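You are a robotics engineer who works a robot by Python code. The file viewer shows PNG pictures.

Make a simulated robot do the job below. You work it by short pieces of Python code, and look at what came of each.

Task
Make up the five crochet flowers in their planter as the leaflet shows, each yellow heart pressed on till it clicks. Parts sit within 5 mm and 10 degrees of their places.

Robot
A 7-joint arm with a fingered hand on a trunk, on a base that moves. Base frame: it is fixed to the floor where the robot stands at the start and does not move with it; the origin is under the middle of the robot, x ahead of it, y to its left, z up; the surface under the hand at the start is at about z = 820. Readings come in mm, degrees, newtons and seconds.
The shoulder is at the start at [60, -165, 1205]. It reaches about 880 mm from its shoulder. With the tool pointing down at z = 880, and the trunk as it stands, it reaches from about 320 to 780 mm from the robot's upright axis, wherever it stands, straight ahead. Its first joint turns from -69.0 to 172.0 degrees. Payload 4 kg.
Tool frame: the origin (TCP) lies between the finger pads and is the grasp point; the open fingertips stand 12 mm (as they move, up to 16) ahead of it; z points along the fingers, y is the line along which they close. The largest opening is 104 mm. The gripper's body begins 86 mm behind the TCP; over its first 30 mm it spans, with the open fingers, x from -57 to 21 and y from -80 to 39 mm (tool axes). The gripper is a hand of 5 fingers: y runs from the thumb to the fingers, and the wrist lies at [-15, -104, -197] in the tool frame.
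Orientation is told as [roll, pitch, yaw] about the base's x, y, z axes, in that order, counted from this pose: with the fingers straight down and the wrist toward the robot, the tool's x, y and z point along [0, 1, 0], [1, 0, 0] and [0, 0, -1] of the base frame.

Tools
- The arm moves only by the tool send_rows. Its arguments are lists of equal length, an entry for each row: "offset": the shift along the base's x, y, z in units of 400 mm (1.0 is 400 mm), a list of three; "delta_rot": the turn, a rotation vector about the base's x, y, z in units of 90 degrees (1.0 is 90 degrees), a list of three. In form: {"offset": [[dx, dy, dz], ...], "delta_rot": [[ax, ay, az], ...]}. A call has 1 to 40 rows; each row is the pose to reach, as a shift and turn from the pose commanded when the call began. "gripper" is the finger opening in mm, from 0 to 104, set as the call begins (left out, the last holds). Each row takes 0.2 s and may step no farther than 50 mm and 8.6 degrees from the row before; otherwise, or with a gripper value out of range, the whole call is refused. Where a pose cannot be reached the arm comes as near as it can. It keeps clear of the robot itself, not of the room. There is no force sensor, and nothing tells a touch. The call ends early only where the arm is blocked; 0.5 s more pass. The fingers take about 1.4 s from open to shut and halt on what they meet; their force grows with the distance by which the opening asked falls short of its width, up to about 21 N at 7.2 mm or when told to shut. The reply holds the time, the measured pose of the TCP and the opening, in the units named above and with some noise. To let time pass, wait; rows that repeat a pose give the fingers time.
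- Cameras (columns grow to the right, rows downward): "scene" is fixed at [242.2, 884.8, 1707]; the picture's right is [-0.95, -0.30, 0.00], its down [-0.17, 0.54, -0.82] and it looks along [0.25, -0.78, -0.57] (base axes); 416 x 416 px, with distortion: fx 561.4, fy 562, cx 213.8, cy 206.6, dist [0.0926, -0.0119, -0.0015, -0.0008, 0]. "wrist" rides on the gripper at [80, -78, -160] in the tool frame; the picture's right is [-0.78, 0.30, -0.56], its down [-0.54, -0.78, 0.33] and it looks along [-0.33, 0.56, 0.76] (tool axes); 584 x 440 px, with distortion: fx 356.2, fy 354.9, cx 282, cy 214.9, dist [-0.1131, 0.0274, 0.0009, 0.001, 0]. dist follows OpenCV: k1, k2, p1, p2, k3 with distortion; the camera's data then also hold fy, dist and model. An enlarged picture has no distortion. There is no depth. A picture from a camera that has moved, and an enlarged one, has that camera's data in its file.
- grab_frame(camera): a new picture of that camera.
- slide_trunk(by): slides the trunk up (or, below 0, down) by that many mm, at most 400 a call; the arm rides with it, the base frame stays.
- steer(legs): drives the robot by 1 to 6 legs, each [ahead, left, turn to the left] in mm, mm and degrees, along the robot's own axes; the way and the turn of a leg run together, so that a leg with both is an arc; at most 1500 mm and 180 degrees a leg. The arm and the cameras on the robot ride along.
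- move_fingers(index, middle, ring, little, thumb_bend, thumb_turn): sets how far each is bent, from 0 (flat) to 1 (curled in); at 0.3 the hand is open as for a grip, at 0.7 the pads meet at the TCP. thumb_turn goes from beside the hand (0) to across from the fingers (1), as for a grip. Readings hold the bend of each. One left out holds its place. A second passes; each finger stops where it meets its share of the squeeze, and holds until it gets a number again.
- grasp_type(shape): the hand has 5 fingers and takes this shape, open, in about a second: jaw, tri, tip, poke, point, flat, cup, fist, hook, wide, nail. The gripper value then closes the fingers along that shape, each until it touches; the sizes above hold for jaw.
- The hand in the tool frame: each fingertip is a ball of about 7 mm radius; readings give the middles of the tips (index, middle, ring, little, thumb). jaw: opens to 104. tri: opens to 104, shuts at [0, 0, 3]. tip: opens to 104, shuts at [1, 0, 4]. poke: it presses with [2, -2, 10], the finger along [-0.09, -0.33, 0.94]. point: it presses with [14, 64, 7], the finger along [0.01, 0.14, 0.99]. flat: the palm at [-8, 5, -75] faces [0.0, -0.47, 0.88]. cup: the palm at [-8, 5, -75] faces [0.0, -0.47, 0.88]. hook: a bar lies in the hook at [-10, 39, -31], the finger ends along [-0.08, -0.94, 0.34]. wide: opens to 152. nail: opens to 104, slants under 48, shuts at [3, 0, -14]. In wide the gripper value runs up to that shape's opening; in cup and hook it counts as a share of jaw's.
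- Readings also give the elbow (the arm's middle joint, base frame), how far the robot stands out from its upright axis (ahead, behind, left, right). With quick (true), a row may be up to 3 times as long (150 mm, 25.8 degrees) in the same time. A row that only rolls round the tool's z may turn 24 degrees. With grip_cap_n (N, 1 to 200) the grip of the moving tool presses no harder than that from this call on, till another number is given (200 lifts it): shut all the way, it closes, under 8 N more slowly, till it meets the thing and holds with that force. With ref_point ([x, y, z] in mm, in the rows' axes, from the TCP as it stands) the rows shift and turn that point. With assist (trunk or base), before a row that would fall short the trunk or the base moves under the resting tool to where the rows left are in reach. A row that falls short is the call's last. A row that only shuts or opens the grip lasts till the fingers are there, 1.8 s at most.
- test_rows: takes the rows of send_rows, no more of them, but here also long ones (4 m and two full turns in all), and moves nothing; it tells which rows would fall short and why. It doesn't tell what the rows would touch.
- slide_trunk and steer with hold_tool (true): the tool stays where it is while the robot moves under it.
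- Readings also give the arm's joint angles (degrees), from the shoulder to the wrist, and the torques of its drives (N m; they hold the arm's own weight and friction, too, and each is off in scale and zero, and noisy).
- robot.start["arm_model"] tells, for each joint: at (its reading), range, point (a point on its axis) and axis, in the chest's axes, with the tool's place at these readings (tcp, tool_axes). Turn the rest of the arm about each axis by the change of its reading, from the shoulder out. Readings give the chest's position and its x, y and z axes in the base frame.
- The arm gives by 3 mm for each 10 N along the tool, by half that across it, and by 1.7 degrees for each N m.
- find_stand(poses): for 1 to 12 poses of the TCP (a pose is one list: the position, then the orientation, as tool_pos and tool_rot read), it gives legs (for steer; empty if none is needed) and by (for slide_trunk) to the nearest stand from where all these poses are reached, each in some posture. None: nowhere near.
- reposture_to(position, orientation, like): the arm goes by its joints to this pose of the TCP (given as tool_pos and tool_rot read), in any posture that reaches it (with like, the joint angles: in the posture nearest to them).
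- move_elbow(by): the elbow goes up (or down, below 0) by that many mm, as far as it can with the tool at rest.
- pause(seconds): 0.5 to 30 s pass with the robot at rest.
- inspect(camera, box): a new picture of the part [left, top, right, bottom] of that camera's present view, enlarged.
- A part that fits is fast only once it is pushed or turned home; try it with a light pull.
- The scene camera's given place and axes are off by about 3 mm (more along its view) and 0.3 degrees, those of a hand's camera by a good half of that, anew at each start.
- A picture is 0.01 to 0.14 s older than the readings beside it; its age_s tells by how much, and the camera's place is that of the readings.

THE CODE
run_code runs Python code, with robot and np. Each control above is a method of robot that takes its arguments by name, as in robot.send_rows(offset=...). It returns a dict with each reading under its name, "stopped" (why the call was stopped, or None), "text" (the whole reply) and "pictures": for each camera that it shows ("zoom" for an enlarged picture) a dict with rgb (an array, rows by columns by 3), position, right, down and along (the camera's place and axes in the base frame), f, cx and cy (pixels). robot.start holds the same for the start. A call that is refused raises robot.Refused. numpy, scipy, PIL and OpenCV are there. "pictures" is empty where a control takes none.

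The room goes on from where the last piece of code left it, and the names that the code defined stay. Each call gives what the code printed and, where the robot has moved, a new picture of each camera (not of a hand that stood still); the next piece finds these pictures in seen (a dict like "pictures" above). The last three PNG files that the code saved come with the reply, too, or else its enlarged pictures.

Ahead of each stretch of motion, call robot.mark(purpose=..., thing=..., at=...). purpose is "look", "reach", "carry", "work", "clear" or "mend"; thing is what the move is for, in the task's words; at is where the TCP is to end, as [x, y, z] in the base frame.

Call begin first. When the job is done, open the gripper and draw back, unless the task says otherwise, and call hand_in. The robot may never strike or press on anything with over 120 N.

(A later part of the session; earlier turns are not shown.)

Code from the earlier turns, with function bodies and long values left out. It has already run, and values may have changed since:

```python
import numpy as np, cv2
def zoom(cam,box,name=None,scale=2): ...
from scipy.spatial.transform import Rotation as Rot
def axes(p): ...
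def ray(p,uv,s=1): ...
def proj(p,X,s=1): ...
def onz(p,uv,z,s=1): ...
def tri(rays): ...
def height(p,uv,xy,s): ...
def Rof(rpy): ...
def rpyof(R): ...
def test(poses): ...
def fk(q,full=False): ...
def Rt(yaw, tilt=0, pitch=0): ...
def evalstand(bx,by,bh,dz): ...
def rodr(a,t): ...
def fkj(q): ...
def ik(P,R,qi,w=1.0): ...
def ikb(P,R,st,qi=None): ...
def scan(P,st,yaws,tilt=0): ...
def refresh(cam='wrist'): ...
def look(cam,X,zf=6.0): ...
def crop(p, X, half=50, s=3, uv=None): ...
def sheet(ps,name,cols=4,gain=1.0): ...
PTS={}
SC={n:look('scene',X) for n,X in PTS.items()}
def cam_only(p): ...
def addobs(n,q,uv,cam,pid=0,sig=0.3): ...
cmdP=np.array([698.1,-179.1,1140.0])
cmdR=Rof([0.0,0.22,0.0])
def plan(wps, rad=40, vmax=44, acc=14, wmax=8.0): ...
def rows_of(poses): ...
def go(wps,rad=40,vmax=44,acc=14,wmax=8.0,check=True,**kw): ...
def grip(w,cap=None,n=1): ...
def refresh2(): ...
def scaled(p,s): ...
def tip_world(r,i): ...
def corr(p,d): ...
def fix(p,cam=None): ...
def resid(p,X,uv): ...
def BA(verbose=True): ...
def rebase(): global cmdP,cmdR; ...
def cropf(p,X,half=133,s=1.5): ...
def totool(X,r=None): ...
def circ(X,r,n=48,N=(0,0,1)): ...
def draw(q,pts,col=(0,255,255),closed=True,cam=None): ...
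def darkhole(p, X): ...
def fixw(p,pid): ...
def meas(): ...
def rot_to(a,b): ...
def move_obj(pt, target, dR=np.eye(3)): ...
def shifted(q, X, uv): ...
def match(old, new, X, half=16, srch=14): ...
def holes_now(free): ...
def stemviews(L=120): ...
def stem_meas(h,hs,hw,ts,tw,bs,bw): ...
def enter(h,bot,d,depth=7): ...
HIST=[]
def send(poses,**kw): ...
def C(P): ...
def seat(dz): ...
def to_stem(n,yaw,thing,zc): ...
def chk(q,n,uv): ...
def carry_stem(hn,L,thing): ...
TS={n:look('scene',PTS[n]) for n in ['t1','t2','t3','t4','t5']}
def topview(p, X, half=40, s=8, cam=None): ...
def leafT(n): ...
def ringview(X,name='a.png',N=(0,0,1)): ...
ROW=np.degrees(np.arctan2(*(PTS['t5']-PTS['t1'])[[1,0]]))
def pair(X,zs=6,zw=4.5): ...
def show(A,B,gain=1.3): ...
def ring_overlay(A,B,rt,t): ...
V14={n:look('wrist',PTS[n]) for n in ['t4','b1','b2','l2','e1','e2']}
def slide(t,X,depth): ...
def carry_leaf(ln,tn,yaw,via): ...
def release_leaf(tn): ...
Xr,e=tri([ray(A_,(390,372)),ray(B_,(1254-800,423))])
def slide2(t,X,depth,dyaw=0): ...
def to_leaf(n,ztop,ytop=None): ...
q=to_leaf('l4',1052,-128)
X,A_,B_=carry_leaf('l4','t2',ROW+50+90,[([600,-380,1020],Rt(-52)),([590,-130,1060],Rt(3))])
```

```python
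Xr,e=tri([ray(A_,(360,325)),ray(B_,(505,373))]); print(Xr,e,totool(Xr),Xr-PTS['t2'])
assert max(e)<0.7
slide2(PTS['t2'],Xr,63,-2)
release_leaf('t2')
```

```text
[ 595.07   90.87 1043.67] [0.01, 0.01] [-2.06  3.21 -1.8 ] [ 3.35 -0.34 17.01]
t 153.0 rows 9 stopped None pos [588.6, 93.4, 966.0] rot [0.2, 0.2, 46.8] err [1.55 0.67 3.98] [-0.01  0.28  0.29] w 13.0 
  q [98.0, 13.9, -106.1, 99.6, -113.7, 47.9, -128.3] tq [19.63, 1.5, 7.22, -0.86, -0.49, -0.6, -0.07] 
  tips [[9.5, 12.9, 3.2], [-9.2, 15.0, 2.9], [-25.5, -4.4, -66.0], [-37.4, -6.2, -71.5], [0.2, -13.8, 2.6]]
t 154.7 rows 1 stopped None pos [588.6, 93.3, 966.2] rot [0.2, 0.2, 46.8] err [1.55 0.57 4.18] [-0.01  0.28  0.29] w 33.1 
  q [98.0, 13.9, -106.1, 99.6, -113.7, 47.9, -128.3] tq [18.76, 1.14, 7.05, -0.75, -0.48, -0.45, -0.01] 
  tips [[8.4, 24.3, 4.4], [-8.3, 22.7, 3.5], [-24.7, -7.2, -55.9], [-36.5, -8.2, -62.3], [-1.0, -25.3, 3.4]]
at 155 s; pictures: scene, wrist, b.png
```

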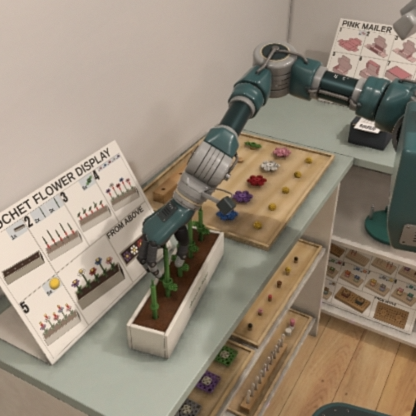

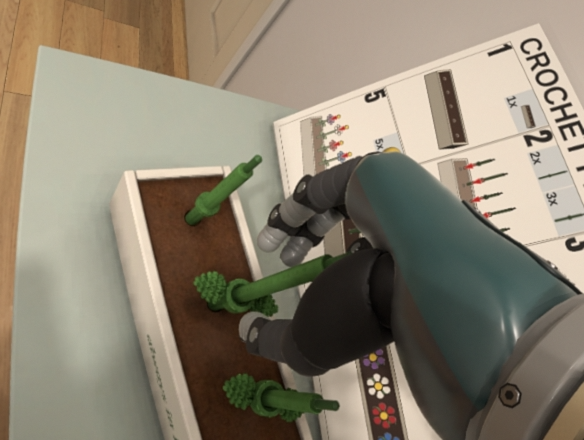

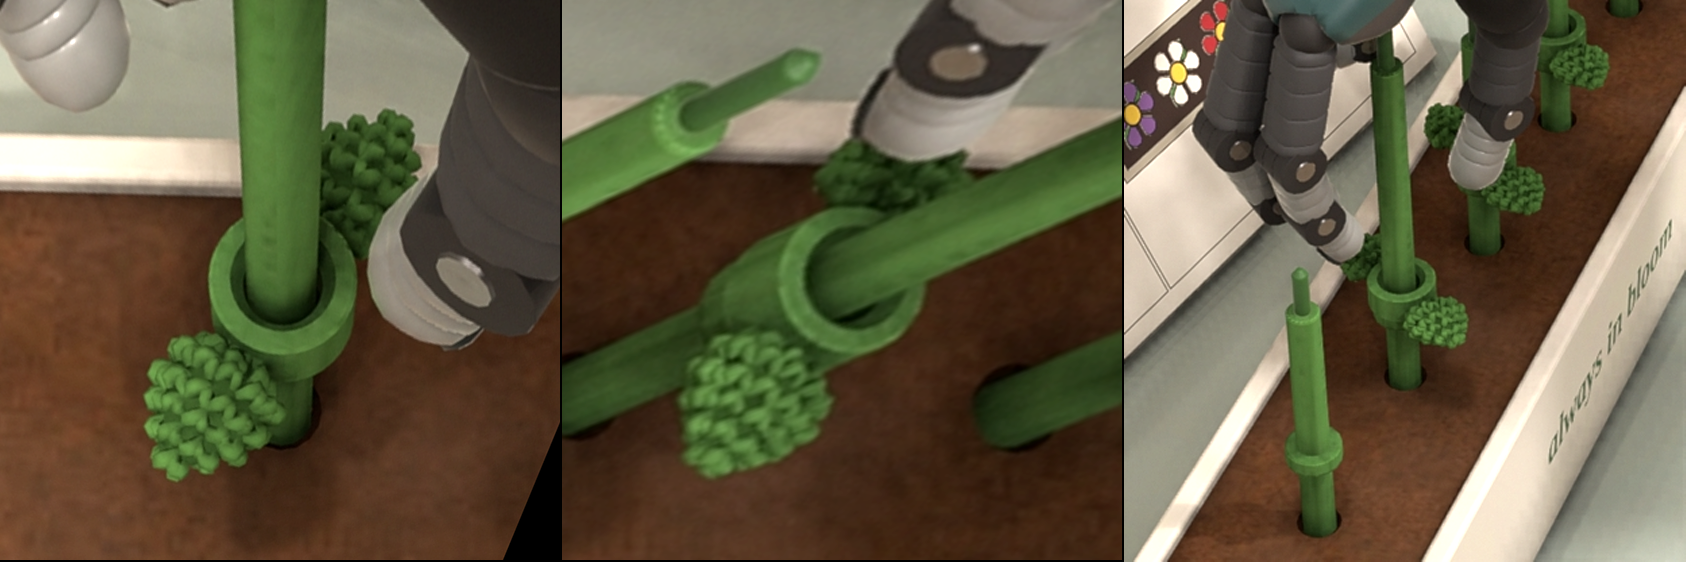

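```python
Y2=look('wrist',PTS['t2']-[0,0,102],4)
def to_leaf(n,ztop):
    T=leafT(n); R=Rt(-100.7); robot.mark(purpose='reach',thing='leaves',at=T.tolist())
    wps=[([cmdP[0],cmdP[1],ztop],cmdR),([595,-150,ztop],Rt(0)),([600,-420,1000],Rt(-55)),(C(T+[0,25,60]),R),(C(T+[0,0,22]),R),(C(T),R,12)]
    go(wps,rad=[15,70,70,30,10])
    refresh2(); return ringview(PTS[n])
OFF=np.array([2.4,-1.3,2.4])
q=to_leaf('l5',1052)
```

```text
t 160.2 rows 25 stopped None pos [602.0, -675.7, 844.4] rot [0.1, 0.3, -100.5] err [ 2.19 -0.7   1.3 ] [ 0.28 -0.15  0.2 ] w 33.5 
  q [88.9, 61.3, -120.6, 60.7, -112.8, 71.6, -68.0] tq [15.88, 1.26, 4.16, -1.85, -0.84, 0.32, -0.01] 
  tips [[8.4, 24.3, 4.4], [-8.2, 24.4, 3.9], [-24.9, -6.0, -55.1], [-35.5, -7.6, -61.4], [-1.0, -25.3, 3.4]]
ring in tool [ 0.62  0.54 -2.7 ]
at 160 s; pictures: scene, wrist, a.png
```

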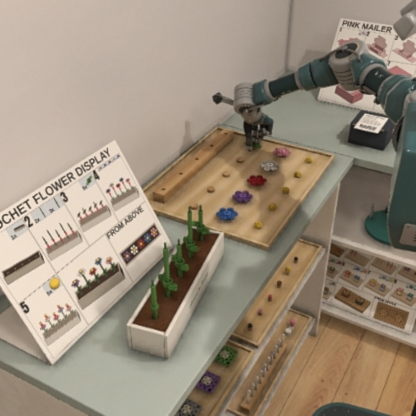

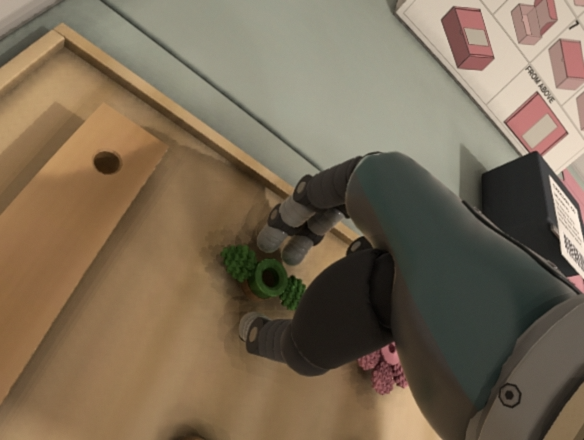

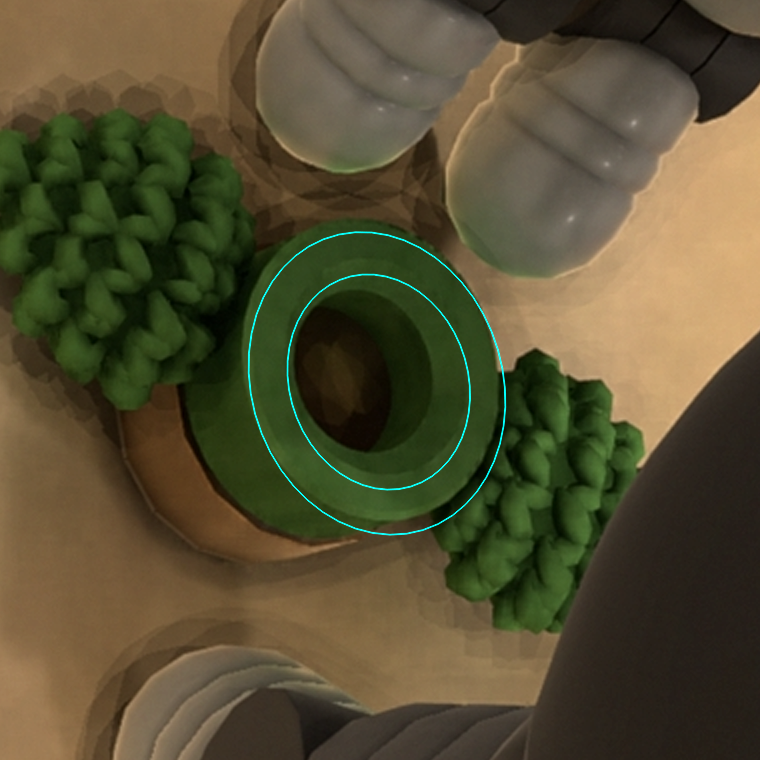

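```python
addobs('l5',q,(371,370),'wrist',17,0.2)
OFF=np.array([1.2,-0.8,2.4])
X,A_,B_=carry_leaf('l5','t1',ROW+50+90,[([595,-430,1010],Rt(-52)),([590,-130,1060],Rt(0))])
sheet([topview(look('scene',X,6),X-[0,0,3],40,8),topview(look('wrist',X,3),X-[0,0,3],40,8)],'b.png',gain=1.4)
```

```text
t 161.5 rows 1 stopped None pos [601.5, -676.1, 844.8] rot [0.1, 0.2, -100.6] err [ 1.69 -1.1   1.7 ] [ 0.18 -0.14  0.1 ] w 11.5 
  q [88.9, 61.4, -120.6, 60.8, -112.9, 71.6, -68.0] tq [14.45, 0.6, 4.21, -1.15, -0.36, 0.09, -0.05] 
  tips [[9.3, 14.7, 4.9], [-8.0, 14.6, 4.1], [-24.9, -5.9, -57.5], [-35.9, -8.2, -62.8], [-0.5, -14.2, 3.0]]
t 167.1 rows 25 stopped None pos [593.1, 158.3, 1004.4] rot [0.2, 0.2, 48.4] err [ 1.36 -0.01  4.14] [-0.02  0.28 -0.11] w 12.2 
  q [99.8, 4.0, -101.8, 89.6, -106.7, 50.7, -133.0] tq [19.44, 2.03, 6.97, -0.98, -0.49, -0.49, -0.04] 
  tips [[9.0, 13.8, 3.7], [-9.3, 15.2, 3.6], [-24.4, -5.2, -63.0], [-36.5, -6.4, -69.1], [-0.5, -14.2, 3.0]]
ring top [ 593.41  158.04 1007.1 ] tip [593.24 157.24 986.66] diff [ 0.17  0.79 20.44]
at 167 s; pictures: scene, wrist, a.png, b.png
```

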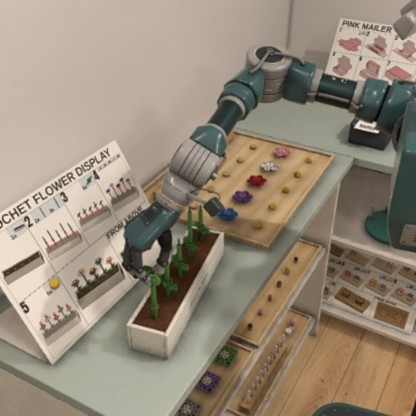

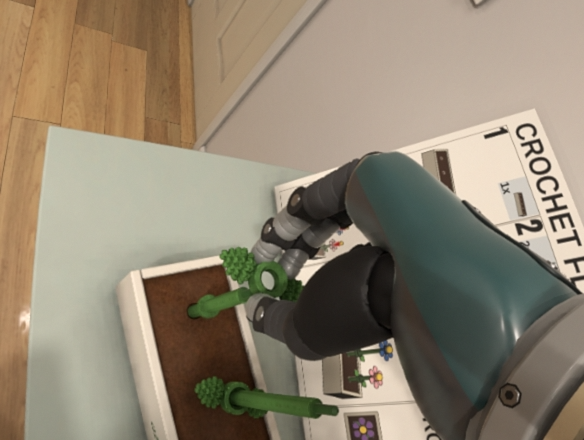

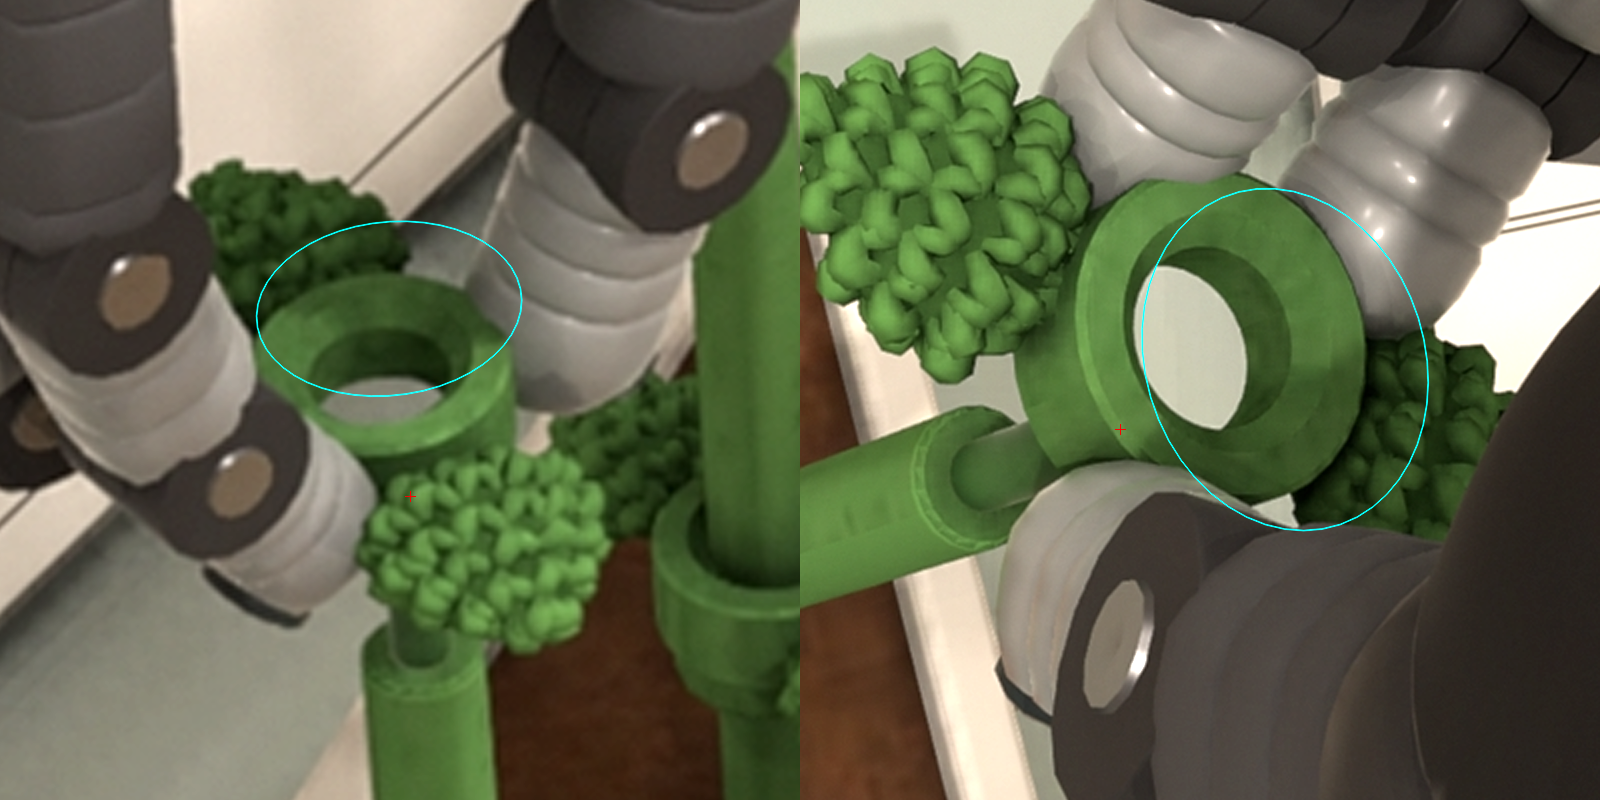

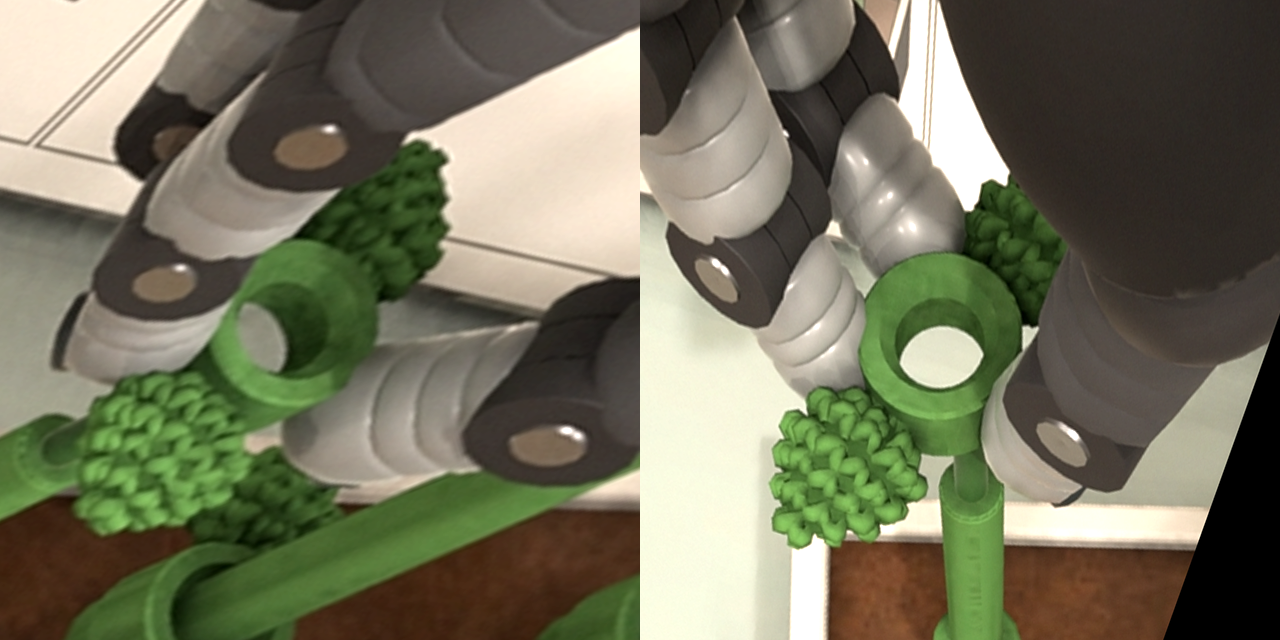

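```python
Xr,e=tri([ray(A_,(387,361)),ray(B_,(426,335))]); print(Xr,e,totool(Xr),Xr-PTS['t1'])
assert max(e)<0.7
slide2(PTS['t1'],Xr+[0.3,-0.3,0],51,-3)
release_leaf('t1')
```

```text
[ 592.49  160.4  1003.39] [0.41, 0.41] [1.85 1.16 1.01] [-0.75  3.16 16.73]
t 169.5 rows 8 stopped None pos [594.1, 155.3, 933.2] rot [0.0, -0.1, 45.8] err [ 2.   -0.14  1.68] [ 0.07 -0.07  0.29] w 12.3 
  q [94.5, 2.9, -107.4, 89.2, -116.6, 47.1, -124.5] tq [19.37, 1.53, 6.98, -0.92, -0.49, -0.44, -0.1] 
  tips [[9.0, 13.8, 3.7], [-9.3, 15.2, 3.6], [-24.4, -5.2, -63.0], [-36.5, -6.4, -69.1], [-0.5, -14.2, 3.0]]
t 170.9 rows 1 stopped None pos [594.2, 155.2, 933.3] rot [0.0, -0.1, 45.8] err [ 2.1  -0.24  1.78] [ 0.07 -0.07  0.29] w 31.2 
  q [94.5, 2.9, -107.4, 89.2, -116.6, 47.1, -124.5] tq [19.2, 0.88, 7.01, -0.66, -0.52, -0.5, -0.02] 
  tips [[9.8, 23.6, 4.6], [-8.9, 24.1, 4.0], [-25.0, -6.2, -58.0], [-36.8, -7.1, -64.0], [-1.5, -25.1, 2.8]]
at 171 s; pictures: scene, wrist, b.png
```

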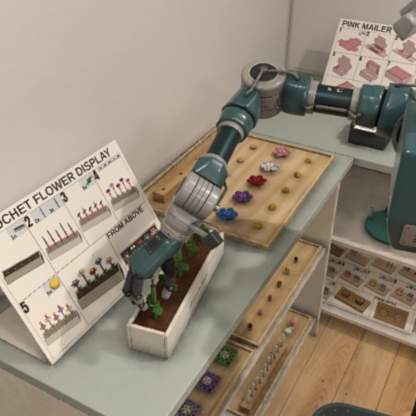

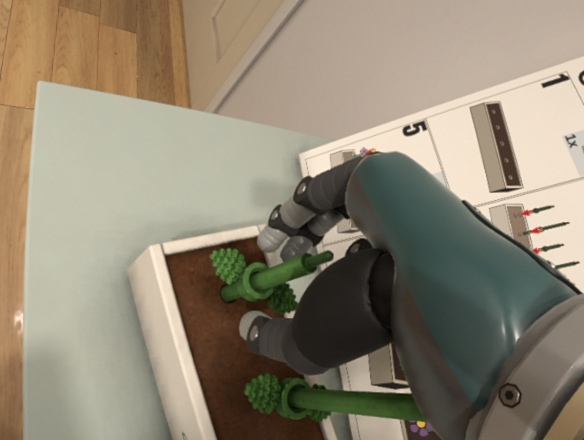

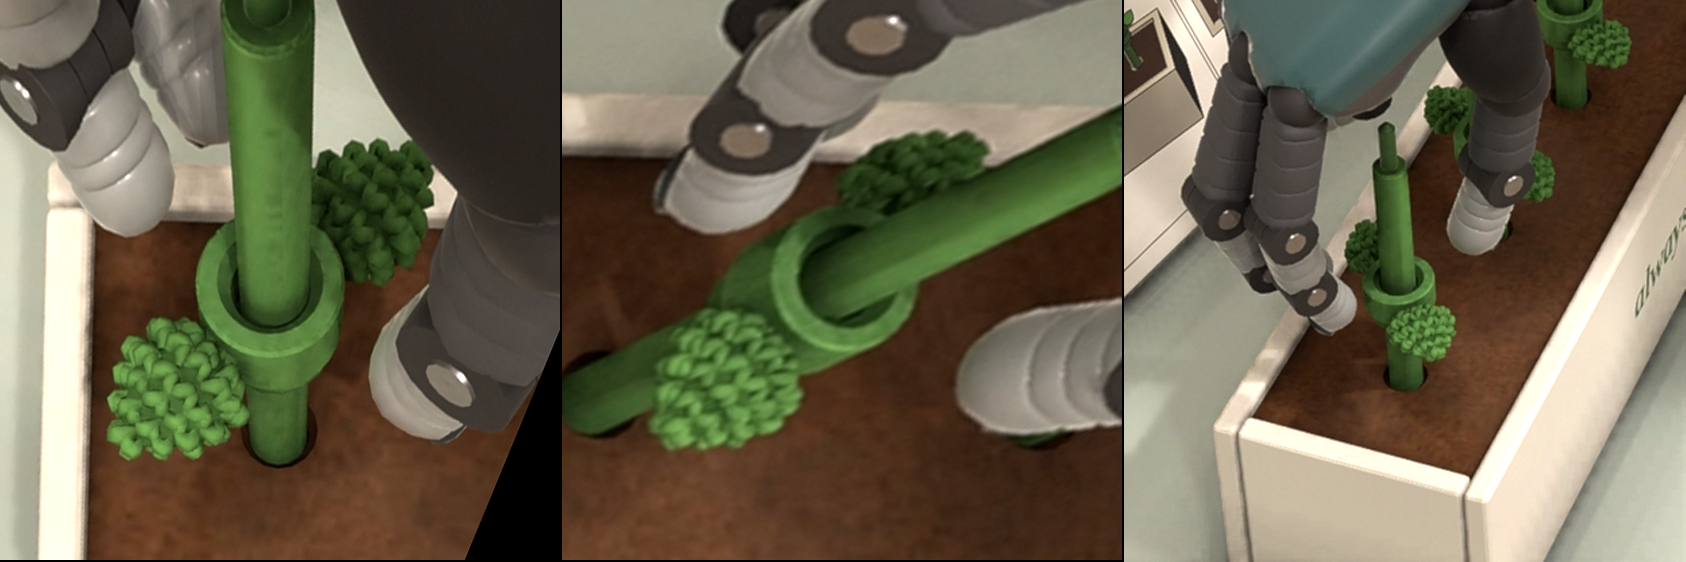

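```python
for poses,r in HIST:
    q=np.array(r['joint angles']); p,Rr,J,_=fkj(q); Ac=np.array(r['chest axes']).T; pf=np.array(r['chest position'])+Ac@p
    c=poses[-1][0]; m=np.array(r['tool_pos'])
    print('%5.1f'%r['t'],len(poses)-1,'m-c',(m-c).round(1),'fk-c',(pf-c).round(1),'m-fk',(m-pf).round(1),'chest',r['chest position'],'last',(poses[-1][0]-poses[-2][0]).round(1))
```

```text
48.0 4 m-c [-0.6  1.5  4.4] fk-c [-3.7  1.   6.2] m-fk [ 3.1  0.5 -1.8] chest [83.5, -72.9, 1204.9] last [ 0.   0.  -5.6]
 49.7 1 m-c [-1.2 -0.1  2.3] fk-c [-3.9  0.8  4.6] m-fk [ 2.6 -0.9 -2.3] chest [84.0, -72.7, 1204.8] last [0. 0. 0.]
 54.5 22 m-c [-0.2  0.   0.9] fk-c [-3.5  3.1  4.9] m-fk [ 3.3 -3.1 -4. ] chest [83.7, -74.1, 1207.3] last [  0.    0.  -10.3]
 56.0 1 m-c [-0.1  0.2  1. ] fk-c [-3.9  2.7  4.4] m-fk [ 3.7 -2.5 -3.4] chest [83.7, -74.1, 1207.3] last [0. 0. 0.]
 60.7 21 m-c [-0.3  0.2  3.3] fk-c [-3.   2.4  4.1] m-fk [ 2.7 -2.2 -0.8] chest [84.5, -71.4, 1207.7] last [-0.4  6.3 -4.3]
 61.8 4 m-c [-0.7 -0.   2.5] fk-c [-4.   3.1  3.6] m-fk [ 3.3 -3.1 -1.1] chest [84.5, -71.3, 1207.7] last [ 0.  0. -4.]
 63.0 4 m-c [ 0.4 -1.3  5.5] fk-c [-2.3  0.3  5. ] m-fk [ 2.7 -1.7  0.5] chest [83.3, -71.9, 1207.1] last [ 0.   0.  -5.8]
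 64.7 1 m-c [ 0.6 -1.7  2.5] fk-c [-1.3  0.8  4.2] m-fk [ 1.9 -2.5 -1.7] chest [84.8, -71.5, 1207.8] last [0. 0. 0.]
 68.3 16 m-c [1.3 0.2 0.3] fk-c [-1.6  2.5  4.6] m-fk [ 3.  -2.2 -4.2] chest [84.9, -74.0, 1208.6] last [  0.    0.  -10.4]
 69.6 1 m-c [1.4 0.4 0.8] fk-c [-1.6  2.4  4.6] m-fk [ 3.1 -2.  -3.7] chest [84.9, -74.0, 1208.6] last [0. 0. 0.]
 72.9 14 m-c [ 0.5 -2.9  1.9] fk-c [-3.3 -0.6  4. ] m-fk [ 3.8 -2.3 -2.1] chest [84.3, -72.8, 1203.1] last [-0.4  6.5 -4.4]
 74.0 4 m-c [-0.  -2.1  2. ] fk-c [-3.7  0.7  4.2] m-fk [ 3.7 -2.7 -2.2] chest [84.2, -72.8, 1203.3] last [ 0.   0.  -4.3]
 75.2 4 m-c [ 0.8 -2.   3.4] fk-c [-2.5  0.9  5.4] m-fk [ 3.3 -2.9 -2. ] chest [83.9, -73.0, 1203.4] last [ 0.   0.  -5.9]
 76.7 1 m-c [-0.3 -1.1  2.7] fk-c [-2.9  0.8  4.8] m-fk [ 2.6 -1.8 -2.2] chest [84.2, -72.9, 1203.4] last [0. 0. 0.]
 81.9 23 m-c [ 0.1 -0.9  3. ] fk-c [-2.2  1.1  5.8] m-fk [ 2.3 -2.  -2.8] chest [84.1, -75.2, 1207.3] last [ 0.   0.  -9.8]
 83.6 1 m-c [ 0.1 -0.9  3.2] fk-c [-2.6  0.8  5.8] m-fk [ 2.7 -1.7 -2.6] chest [84.1, -75.2, 1207.3] last [0. 0. 0.]
 88.1 20 m-c [ 1.3 -1.1  3.3] fk-c [-2.8  1.2  2.8] m-fk [ 4.2 -2.3  0.5] chest [84.1, -72.8, 1206.6] last [-0.1  6.4 -4.3]
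 89.2 3 m-c [ 0.2 -1.9  1.4] fk-c [-1.5  1.   3.7] m-fk [ 1.7 -2.9 -2.4] chest [84.0, -72.9, 1206.6] last [ 0.   0.  -4.3]
 91.0 4 m-c [0.5 0.5 2.6] fk-c [-3.4  2.7  3.5] m-fk [ 3.8 -2.2 -1. ] chest [83.7, -72.9, 1206.6] last [ 0.   0.  -5.5]
 92.5 1 m-c [-1.   0.3  1.8] fk-c [-3.6  2.4  2.1] m-fk [ 2.6 -2.1 -0.3] chest [83.9, -72.9, 1206.6] last [0. 0. 0.]
 97.2 20 m-c [ 1.2 -0.3  1.1] fk-c [-1.2 -0.1  3.2] m-fk [ 2.4 -0.2 -2.1] chest [85.1, -73.6, 1203.5] last [  0.   0. -10.]
104.3 4 m-c [ 2.5 -0.9  2.8] fk-c [-0.2  0.2  4.6] m-fk [ 2.7 -1.  -1.8] chest [85.1, -73.7, 1203.4] last [-0.   0.  -4.4]
105.6 1 m-c [ 2.5 -1.1  3. ] fk-c [-0.5 -0.2  4.8] m-fk [ 3.  -0.9 -1.8] chest [85.0, -73.7, 1203.4] last [0. 0. 0.]
108.1 10 m-c [ 1.3 -1.4  3.8] fk-c [-0.5  0.6  6.4] m-fk [ 1.8 -2.  -2.6] chest [85.3, -71.3, 1207.1] last [-1.2  2.7 -9.5]
109.9 7 m-c [1.  0.3 3.3] fk-c [-2.1  2.3  4.4] m-fk [ 3.1 -2.  -1.1] chest [85.3, -71.1, 1207.1] last [ 0.   0.  -5.7]
110.7 2 m-c [ 1.5 -0.4  3.8] fk-c [-1.3  1.1  5.5] m-fk [ 2.8 -1.5 -1.7] chest [85.2, -71.2, 1207.1] last [ 0.   0.  -5.7]
112.4 1 m-c [ 1.4 -0.5  3.7] fk-c [-1.4  1.7  4.8] m-fk [ 2.8 -2.1 -1.1] chest [85.2, -71.2, 1207.1] last [0. 0. 0.]
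115.6 14 m-c [1.  1.3 1.7] fk-c [-0.9  2.1  4.6] m-fk [ 1.9 -0.8 -2.9] chest [84.8, -73.4, 1205.9] last [ 0.   0.  -8.6]
117.1 1 m-c [0.5 0.2 3.5] fk-c [-0.5  1.9  5.5] m-fk [ 1.  -1.7 -2. ] chest [84.5, -73.6, 1205.9] last [0. 0. 0.]
120.4 14 m-c [1.7 0.4 2.2] fk-c [-1.4  3.7  5.2] m-fk [ 3.1 -3.3 -3.1] chest [85.5, -70.2, 1207.7] last [-0.6  2.6 -8.8]
122.8 9 m-c [ 0.9 -1.9  3.9] fk-c [-1.6  1.6  5.4] m-fk [ 2.5 -3.5 -1.5] chest [85.5, -70.4, 1207.7] last [ 0.   0.  -5.2]
124.5 1 m-c [ 1.  -1.8  3.9] fk-c [-1.6  1.5  5.4] m-fk [ 2.6 -3.4 -1.5] chest [85.5, -70.5, 1207.7] last [0. 0. 0.]
128.8 17 m-c [ 3.2 -3.7  2.7] fk-c [-0.3 -1.9  4.9] m-fk [ 3.5 -1.9 -2.2] chest [84.5, -74.3, 1204.5] last [ 0.   0.  -9.3]
130.1 1 m-c [ 0.8 -3.   3.6] fk-c [-0.9 -1.4  5.6] m-fk [ 1.7 -1.6 -2. ] chest [84.4, -74.3, 1204.5] last [0. 0. 0.]
134.3 18 m-c [ 1.4  0.5 -0.7] fk-c [-3.3  2.9  2.3] m-fk [ 4.8 -2.4 -2.9] chest [83.4, -70.0, 1205.2] last [ 0.   0.  -9.8]
136.4 8 m-c [ 2.1 -1.4  1.9] fk-c [-2.7  1.8  3.1] m-fk [ 4.7 -3.1 -1.3] chest [83.5, -70.1, 1205.6] last [-0.  -0.  -4.2]
138.5 1 m-c [ 2.2 -1.5  2.1] fk-c [-2.2  1.8  3.9] m-fk [ 4.4 -3.3 -1.8] chest [83.5, -70.1, 1205.6] last [0. 0. 0.]
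143.3 21 m-c [ 3.5 -0.5  2.9] fk-c [1.8 0.6 5.5] m-fk [ 1.7 -1.1 -2.6] chest [84.7, -74.9, 1205.2] last [ 0.   0.  -9.3]
145.5 1 m-c [3.5 0.2 2.2] fk-c [1.7 1.5 6.1] m-fk [ 1.9 -1.2 -3.9] chest [84.7, -75.0, 1205.2] last [0. 0. 0.]
150.6 23 m-c [ 1.  -2.5  1.6] fk-c [-1.8 -0.2  2.3] m-fk [ 2.8 -2.2 -0.6] chest [84.1, -71.7, 1207.1] last [ 0.   2.9 -9.1]
153.0 9 m-c [1.6 0.7 4. ] fk-c [-0.8  1.3  5. ] m-fk [ 2.3 -0.6 -1. ] chest [84.5, -71.8, 1205.6] last [-0.   0.  -5.1]
154.7 1 m-c [1.6 0.6 4.2] fk-c [-0.8  1.3  4.9] m-fk [ 2.4 -0.7 -0.7] chest [84.5, -71.8, 1205.6] last [0. 0. 0.]
160.2 25 m-c [ 2.2 -0.7  1.3] fk-c [-0.1  2.6  6.2] m-fk [ 2.3 -3.3 -4.9] chest [84.0, -74.4, 1203.7] last [ 0.   0.  -9.3]
161.5 1 m-c [ 1.7 -1.1  1.7] fk-c [-1.2  2.   6.3] m-fk [ 2.9 -3.1 -4.6] chest [83.6, -74.4, 1203.7] last [0. 0. 0.]
167.1 25 m-c [ 1.4 -0.   4.1] fk-c [-0.6  1.9  4.7] m-fk [ 1.9 -1.9 -0.6] chest [85.6, -71.9, 1205.7] last [ 0.   0.  -9.9]
169.5 8 m-c [ 2.  -0.1  1.7] fk-c [-1.5  0.9  2.5] m-fk [ 3.5 -1.1 -0.9] chest [84.0, -71.7, 1202.9] last [-0.  -0.  -5.5]
170.9 1 m-c [ 2.1 -0.2  1.8] fk-c [-1.5  1.   2.5] m-fk [ 3.6 -1.2 -0.8] chest [84.0, -71.7, 1202.9] last [0. 0. 0.]
at 171 s; pictures: none, as the robot has not moved
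```

```python
BA(False)
for n in ['b1','b2','b3','b4','b5','t1','t5']: print(n,PTS[n])
b=PTS['b1']; W=fixw(V14['b1'],14); S=fix(SC['b1'])
def sideprof(p,X):
    pass
ims=[]
for dz in (-2,-5):
    ims+= [topview(W,b+[0,0,dz],34,8),topview(S,b+[0,0,dz],34,8)]
sheet(ims,'a.png',2,1.5)
q=scaled(S,2.5); 
for dz,rr in ((0,10.4),(-8,10.4),(-10,10.4),(-18,10.4)): draw(q,circ(b+[0,0,dz],rr))
q2=scaled(W,2)
for dz,rr in ((0,10.4),(0,2.75),(-8,2.75),(-8,10.4)): draw(q2,circ(b+[0,0,dz],rr))
sheet([q2],'b.png',gain=1.5)
```

```text
known [-0.29 -0.09]
  known [-0.73 -1.94]
  known [-1.14  0.39]
  known [ 0.89 -0.9 ]
  known [-0.39  0.64]
  known [ 0.23 -0.01]
  known [ 0.02 -1.23]
  known [1.13 1.41]
  known [1.43 1.81]
cost 61.51576671986678 n 94
scene [-0.8  -0.07  1.72  0.    0.08 -0.12] wrist [ 1.46 -0.32 -0.59  0.22  0.13  0.23] [0.4  0.32 0.51 0.06 0.07 0.06]
b1 [ 574.08 -285.84  846.01]
b2 [ 556.69 -379.32  846.03]
b3 [ 539.34 -472.54  846.02]
b4 [ 521.97 -565.94  846.02]
b5 [ 504.48 -659.2   846.02]
t1 [593.46 156.97 986.58]
t5 [ 586.55 -106.51  986.61]
at 171 s; pictures: a.png, b.png
```

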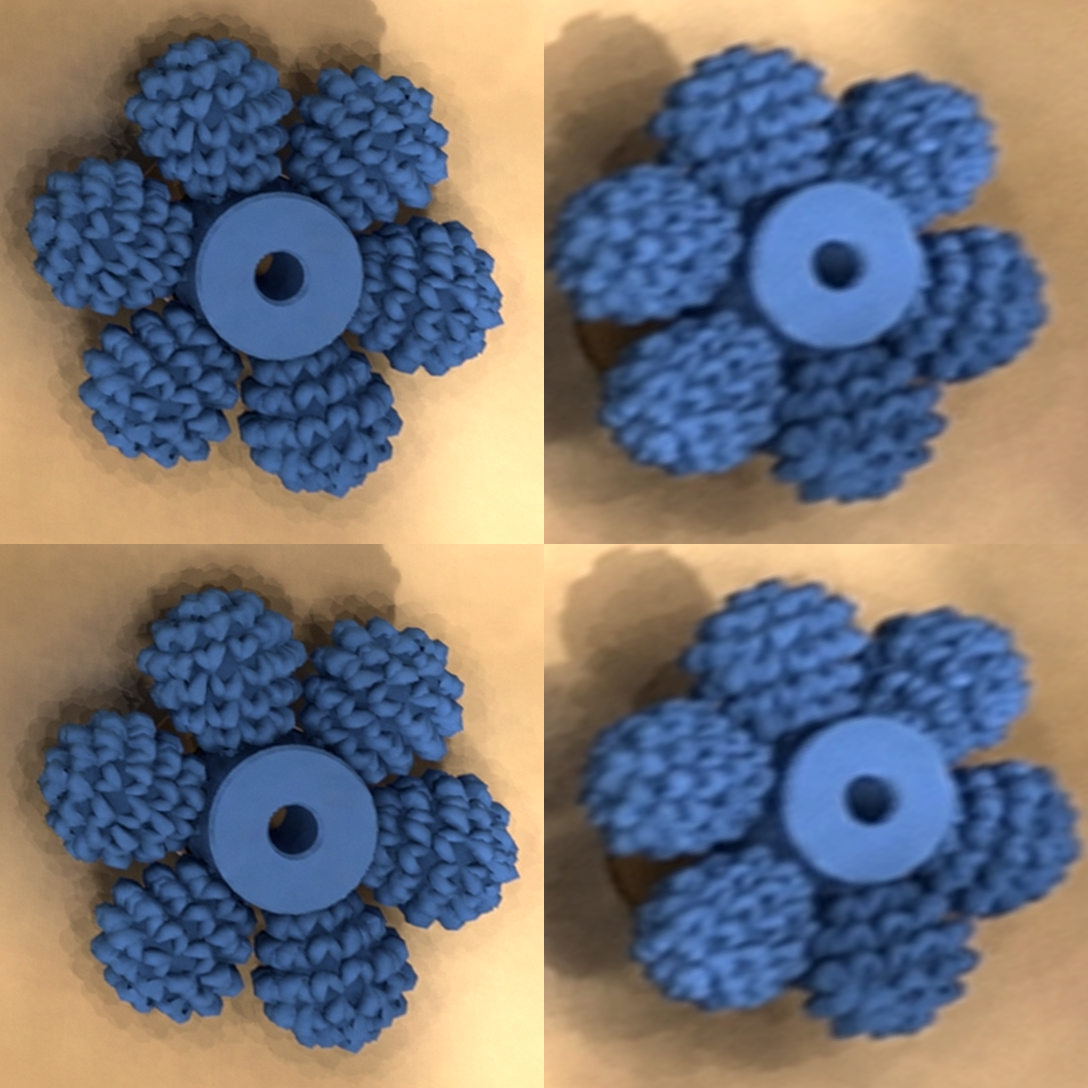

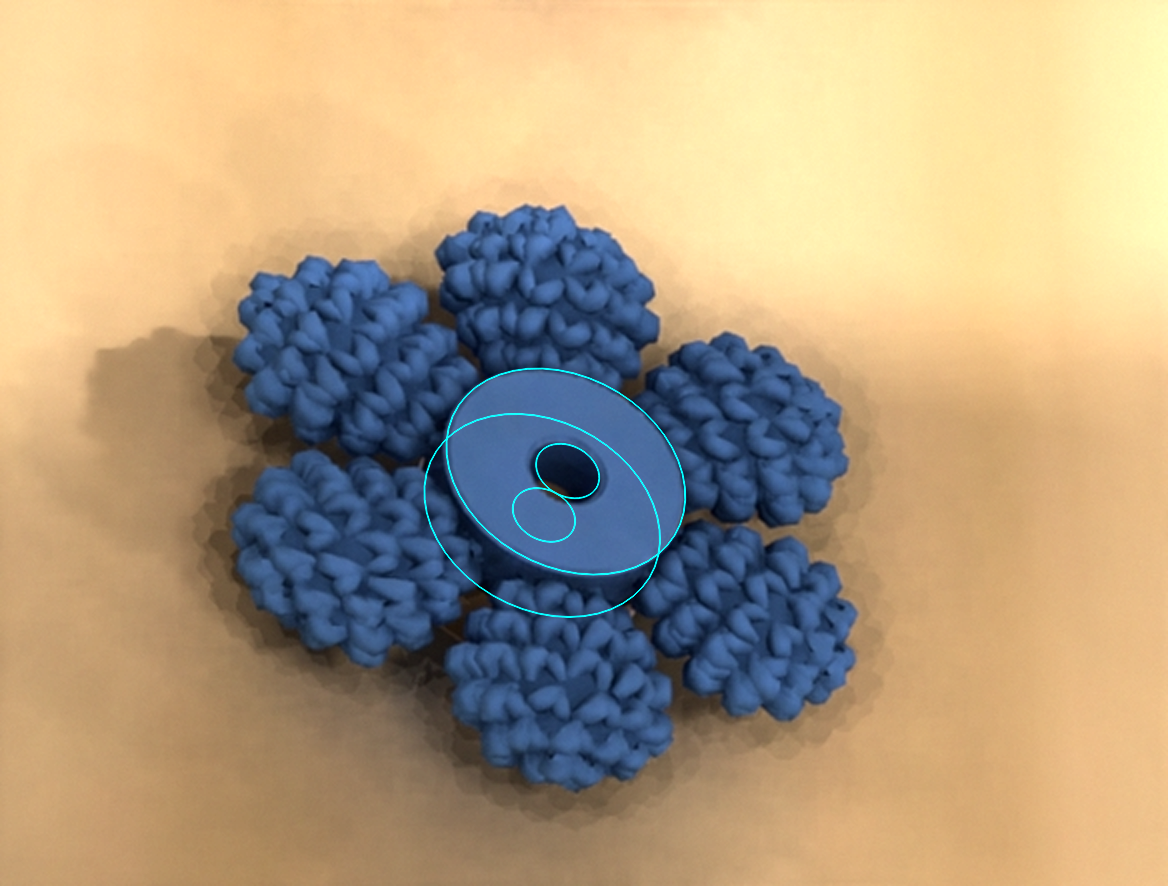

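```python
def blosT(n,yaw):
    b=PTS[n]; return np.array([b[0],b[1],846.0])-Rt(yaw)@np.array([0,-2.0,0])
def blosview(X,name='a.png'):
    p=look('wrist',X,2.5); q=cropf(p,X,190,2); draw(q,circ(X,10.4)); draw(q,circ(X,2.8)); sheet([q],name,gain=1.3); print('hub in tool',totool(X)); return q
def to_blossom(n,yaw,thing,ztop):
    T=blosT(n,yaw); R=Rt(yaw); robot.mark(purpose='reach',thing=thing,at=T.tolist())
    y0=rpyof(cmdR)[2]
    wps=[([cmdP[0],cmdP[1],ztop],cmdR)]
    if cmdP[1]>-80: wps.append(([570,-170,ztop],Rt((y0+yaw)/2)))
    wps+=[(C(T+[0,20,70]),R),(C(T+[0,0,22]),R),(C(T),R,12)]
    return wps,[15]+[70]*(len(wps)-4)+[30,10]
OFF=np.array([1.0,-0.7,2.0])
wps,rad=to_blossom('b2',-10.6,'purple blossom',1055)
poses=plan(wps,rad); print(robot.test_rows(**rows_of(poses))['text'][:300])
# the fingers open once they are above the stems' tips
print(np.array([p[0] for p in poses[:6]]))
```

```text
every row is in reach
fingertips at the last pose, as now bent (base frame): [[584.0, -375.0, 841.0], [581.0, -393.0, 842.0], [549.0, -403.0, 905.0], [546.0, -415.0, 911.0], [534.0, -376.0, 844.0]]
[[ 592.1   155.44  942.34]
 [ 592.1   155.44  965.88]
 [ 592.1   155.44 1002.14]
 [ 592.07  155.11 1044.08]
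 [ 589.61  118.81 1055.  ]
 [ 586.77   76.95 1055.  ]]
at 171 s; pictures: scene, wrist
```

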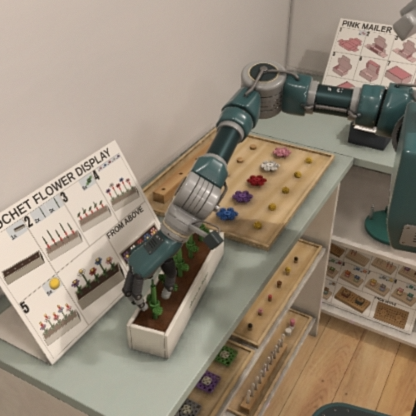

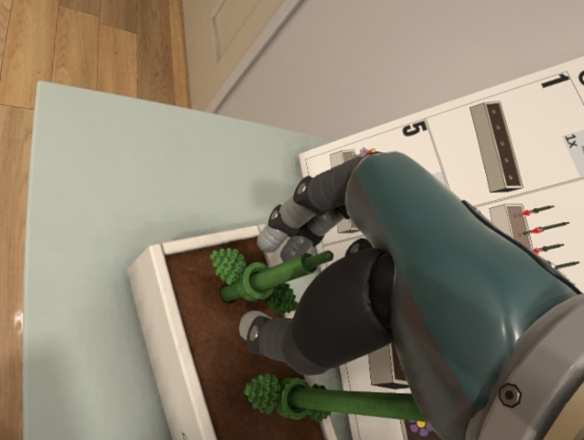

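```python
W1=look('wrist',PTS['t1'])
send(poses,gripper=74); refresh2(); q=blosview(PTS['b2'])
TIP={n:PTS[n].copy() for n in TS}
def tips_now(names,name='b.png'):
    out=[]
    for n in names:
        p=look('scene',PTS[n]); c=cropf(p,PTS[n],30,4); out.append(c); TSN[n]=c
    sheet(out,name,5,1.3)
TSN={}
tips_now(['t1','t2','t3','t4','t5'])
sheet([cropf(TS[n],PTS[n],30,4) for n in TS]+[cropf(W1,PTS['t1'],120,1)],'c.png',6,1.3)
```

```text
t 175.7 rows 21 stopped None pos [559.5, -380.4, 845.2] rot [0.0, 0.4, -10.2] err [ 1.84 -1.41  1.2 ] [0.07 0.39 0.4 ] w 77.1 
  q [88.1, 76.0, -118.9, 117.4, -147.1, 48.6, -100.5] tq [11.16, 0.86, 5.78, 1.27, -0.56, -0.05, -0.08] 
  tips [[9.0, 43.3, 5.0], [-7.4, 44.4, 3.9], [-24.7, -7.4, -54.9], [-36.2, -8.0, -61.6], [0.3, -44.5, 3.2]]
hub in tool [ 0.56 -2.96 -0.81]
at 176 s; pictures: scene, wrist, a.png, b.png, c.png
```

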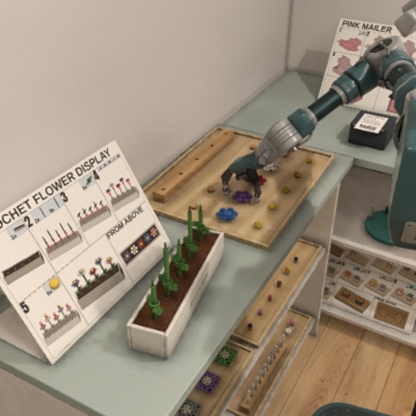

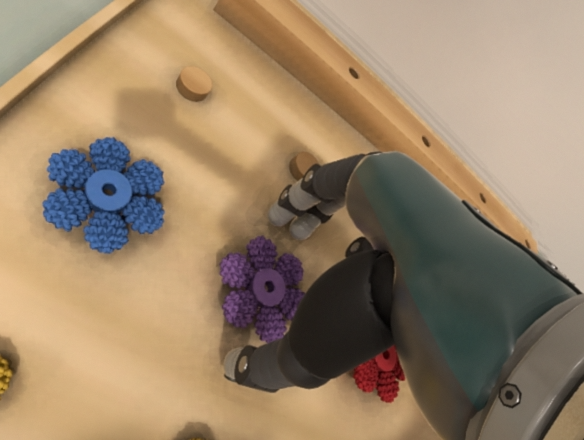

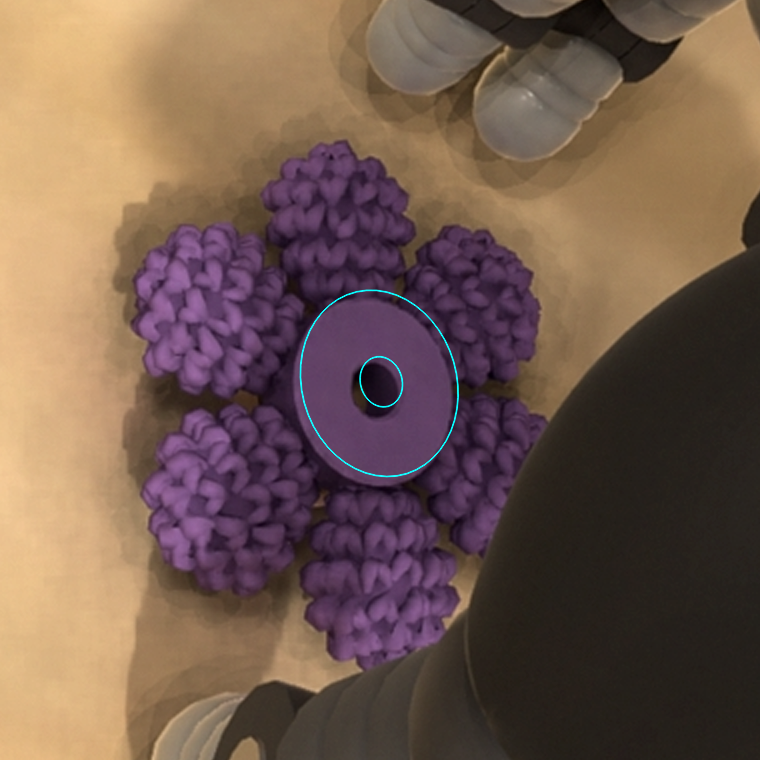

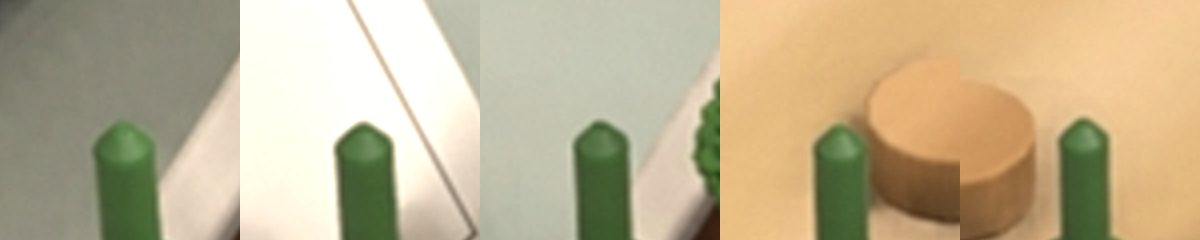

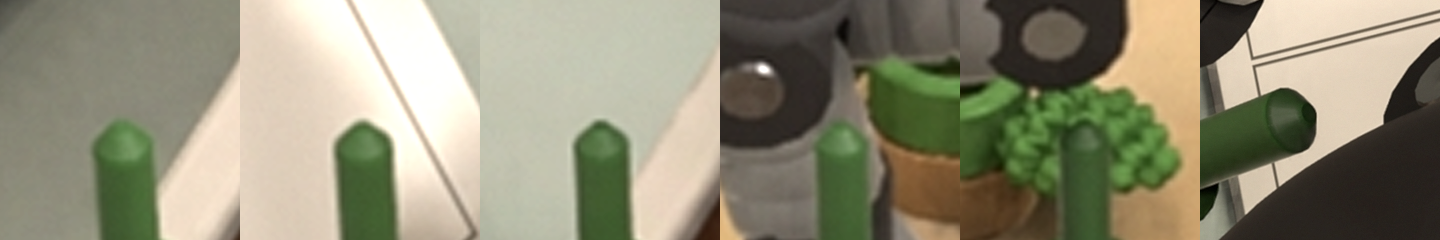

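```python
addobs('b2',q,(377,391),'wrist',18,0.25)
grip(0,cap=5); refresh2(); q=blosview(PTS['b2'])
sheet([scaled(look('scene',PTS['b2']+[0,0,10]),2)],'b.png',gain=1.3)
```

```text
t 177.4 rows 1 stopped None pos [559.6, -380.3, 845.4] rot [0.0, 0.4, -10.2] err [ 1.94 -1.31  1.4 ] [0.07 0.39 0.4 ] w 53.4 
  q [88.1, 76.0, -118.9, 117.4, -147.0, 48.6, -100.5] tq [10.4, 0.84, 5.93, 1.16, -0.67, -0.19, -0.05] 
  tips [[7.3, 33.2, 4.7], [-9.1, 27.0, 3.4], [-24.7, -7.4, -54.9], [-36.2, -8.0, -61.6], [0.0, -37.9, 3.3]]
hub in tool [ 0.45 -3.04 -0.61]
at 177 s; pictures: scene, wrist, a.png, b.png
```

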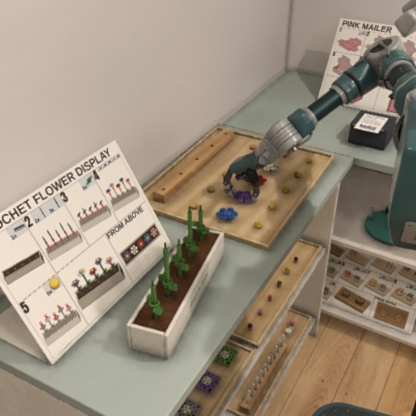

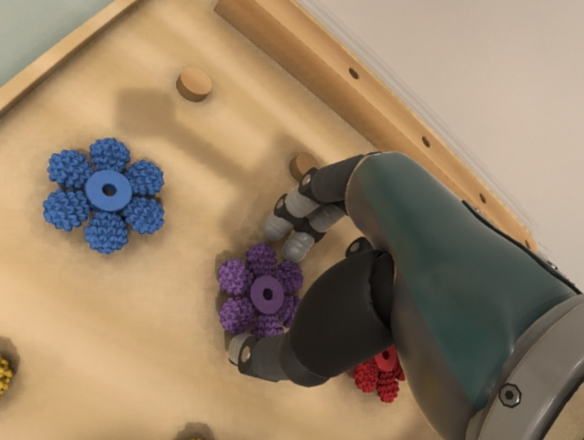

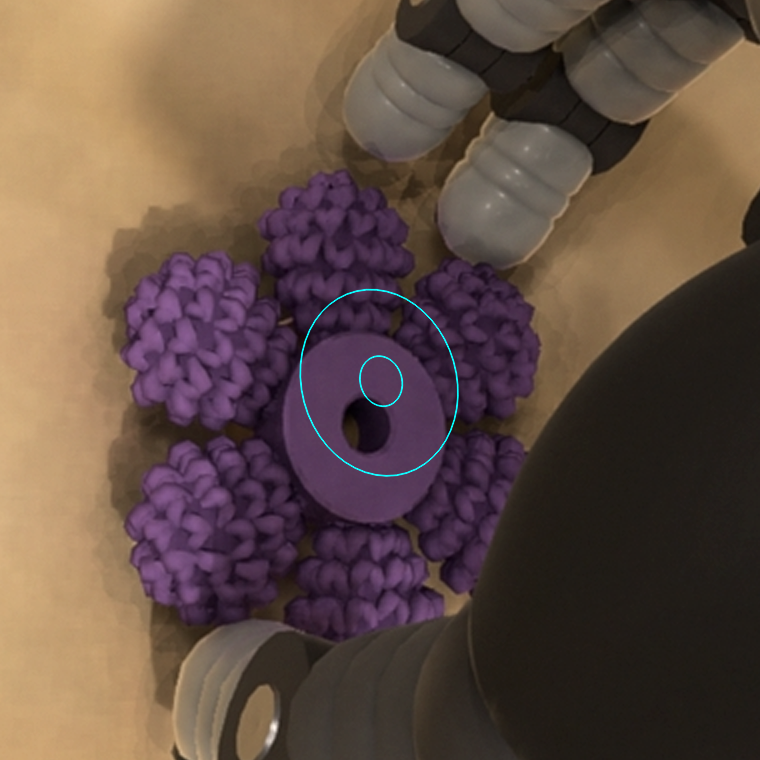

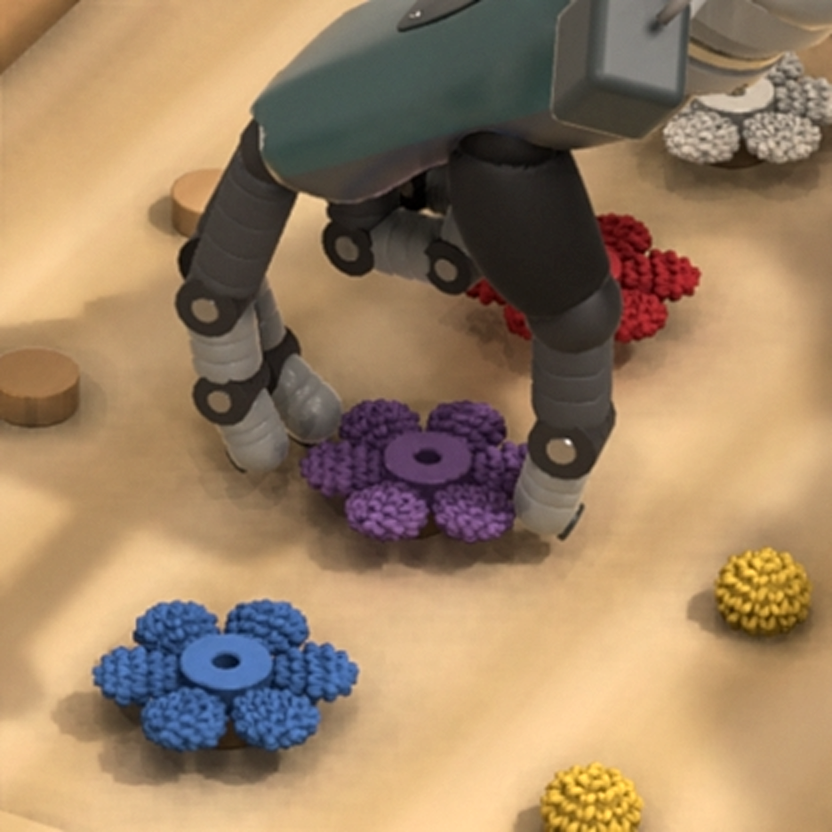

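```python
r=robot.pause(seconds=1.0); LAST=r; print(r['fingertips'],r['width'],r['bend'],r['tool_pos'])
refresh2(); q=blosview(PTS['b2'])
```

```text
[[8.9, 25.1, 4.3], [-8.2, 24.7, 3.7], [-24.7, -6.8, -58.7], [-36.2, -7.8, -64.6], [-0.3, -35.1, 2.2]] 44.7 [0.56, 0.56, 0.98, 0.99, 0.51, 1.0] [559.6, -380.3, 845.4]
hub in tool [ 0.45 -3.04 -0.61]
at 178 s; pictures: scene, wrist, a.png
```

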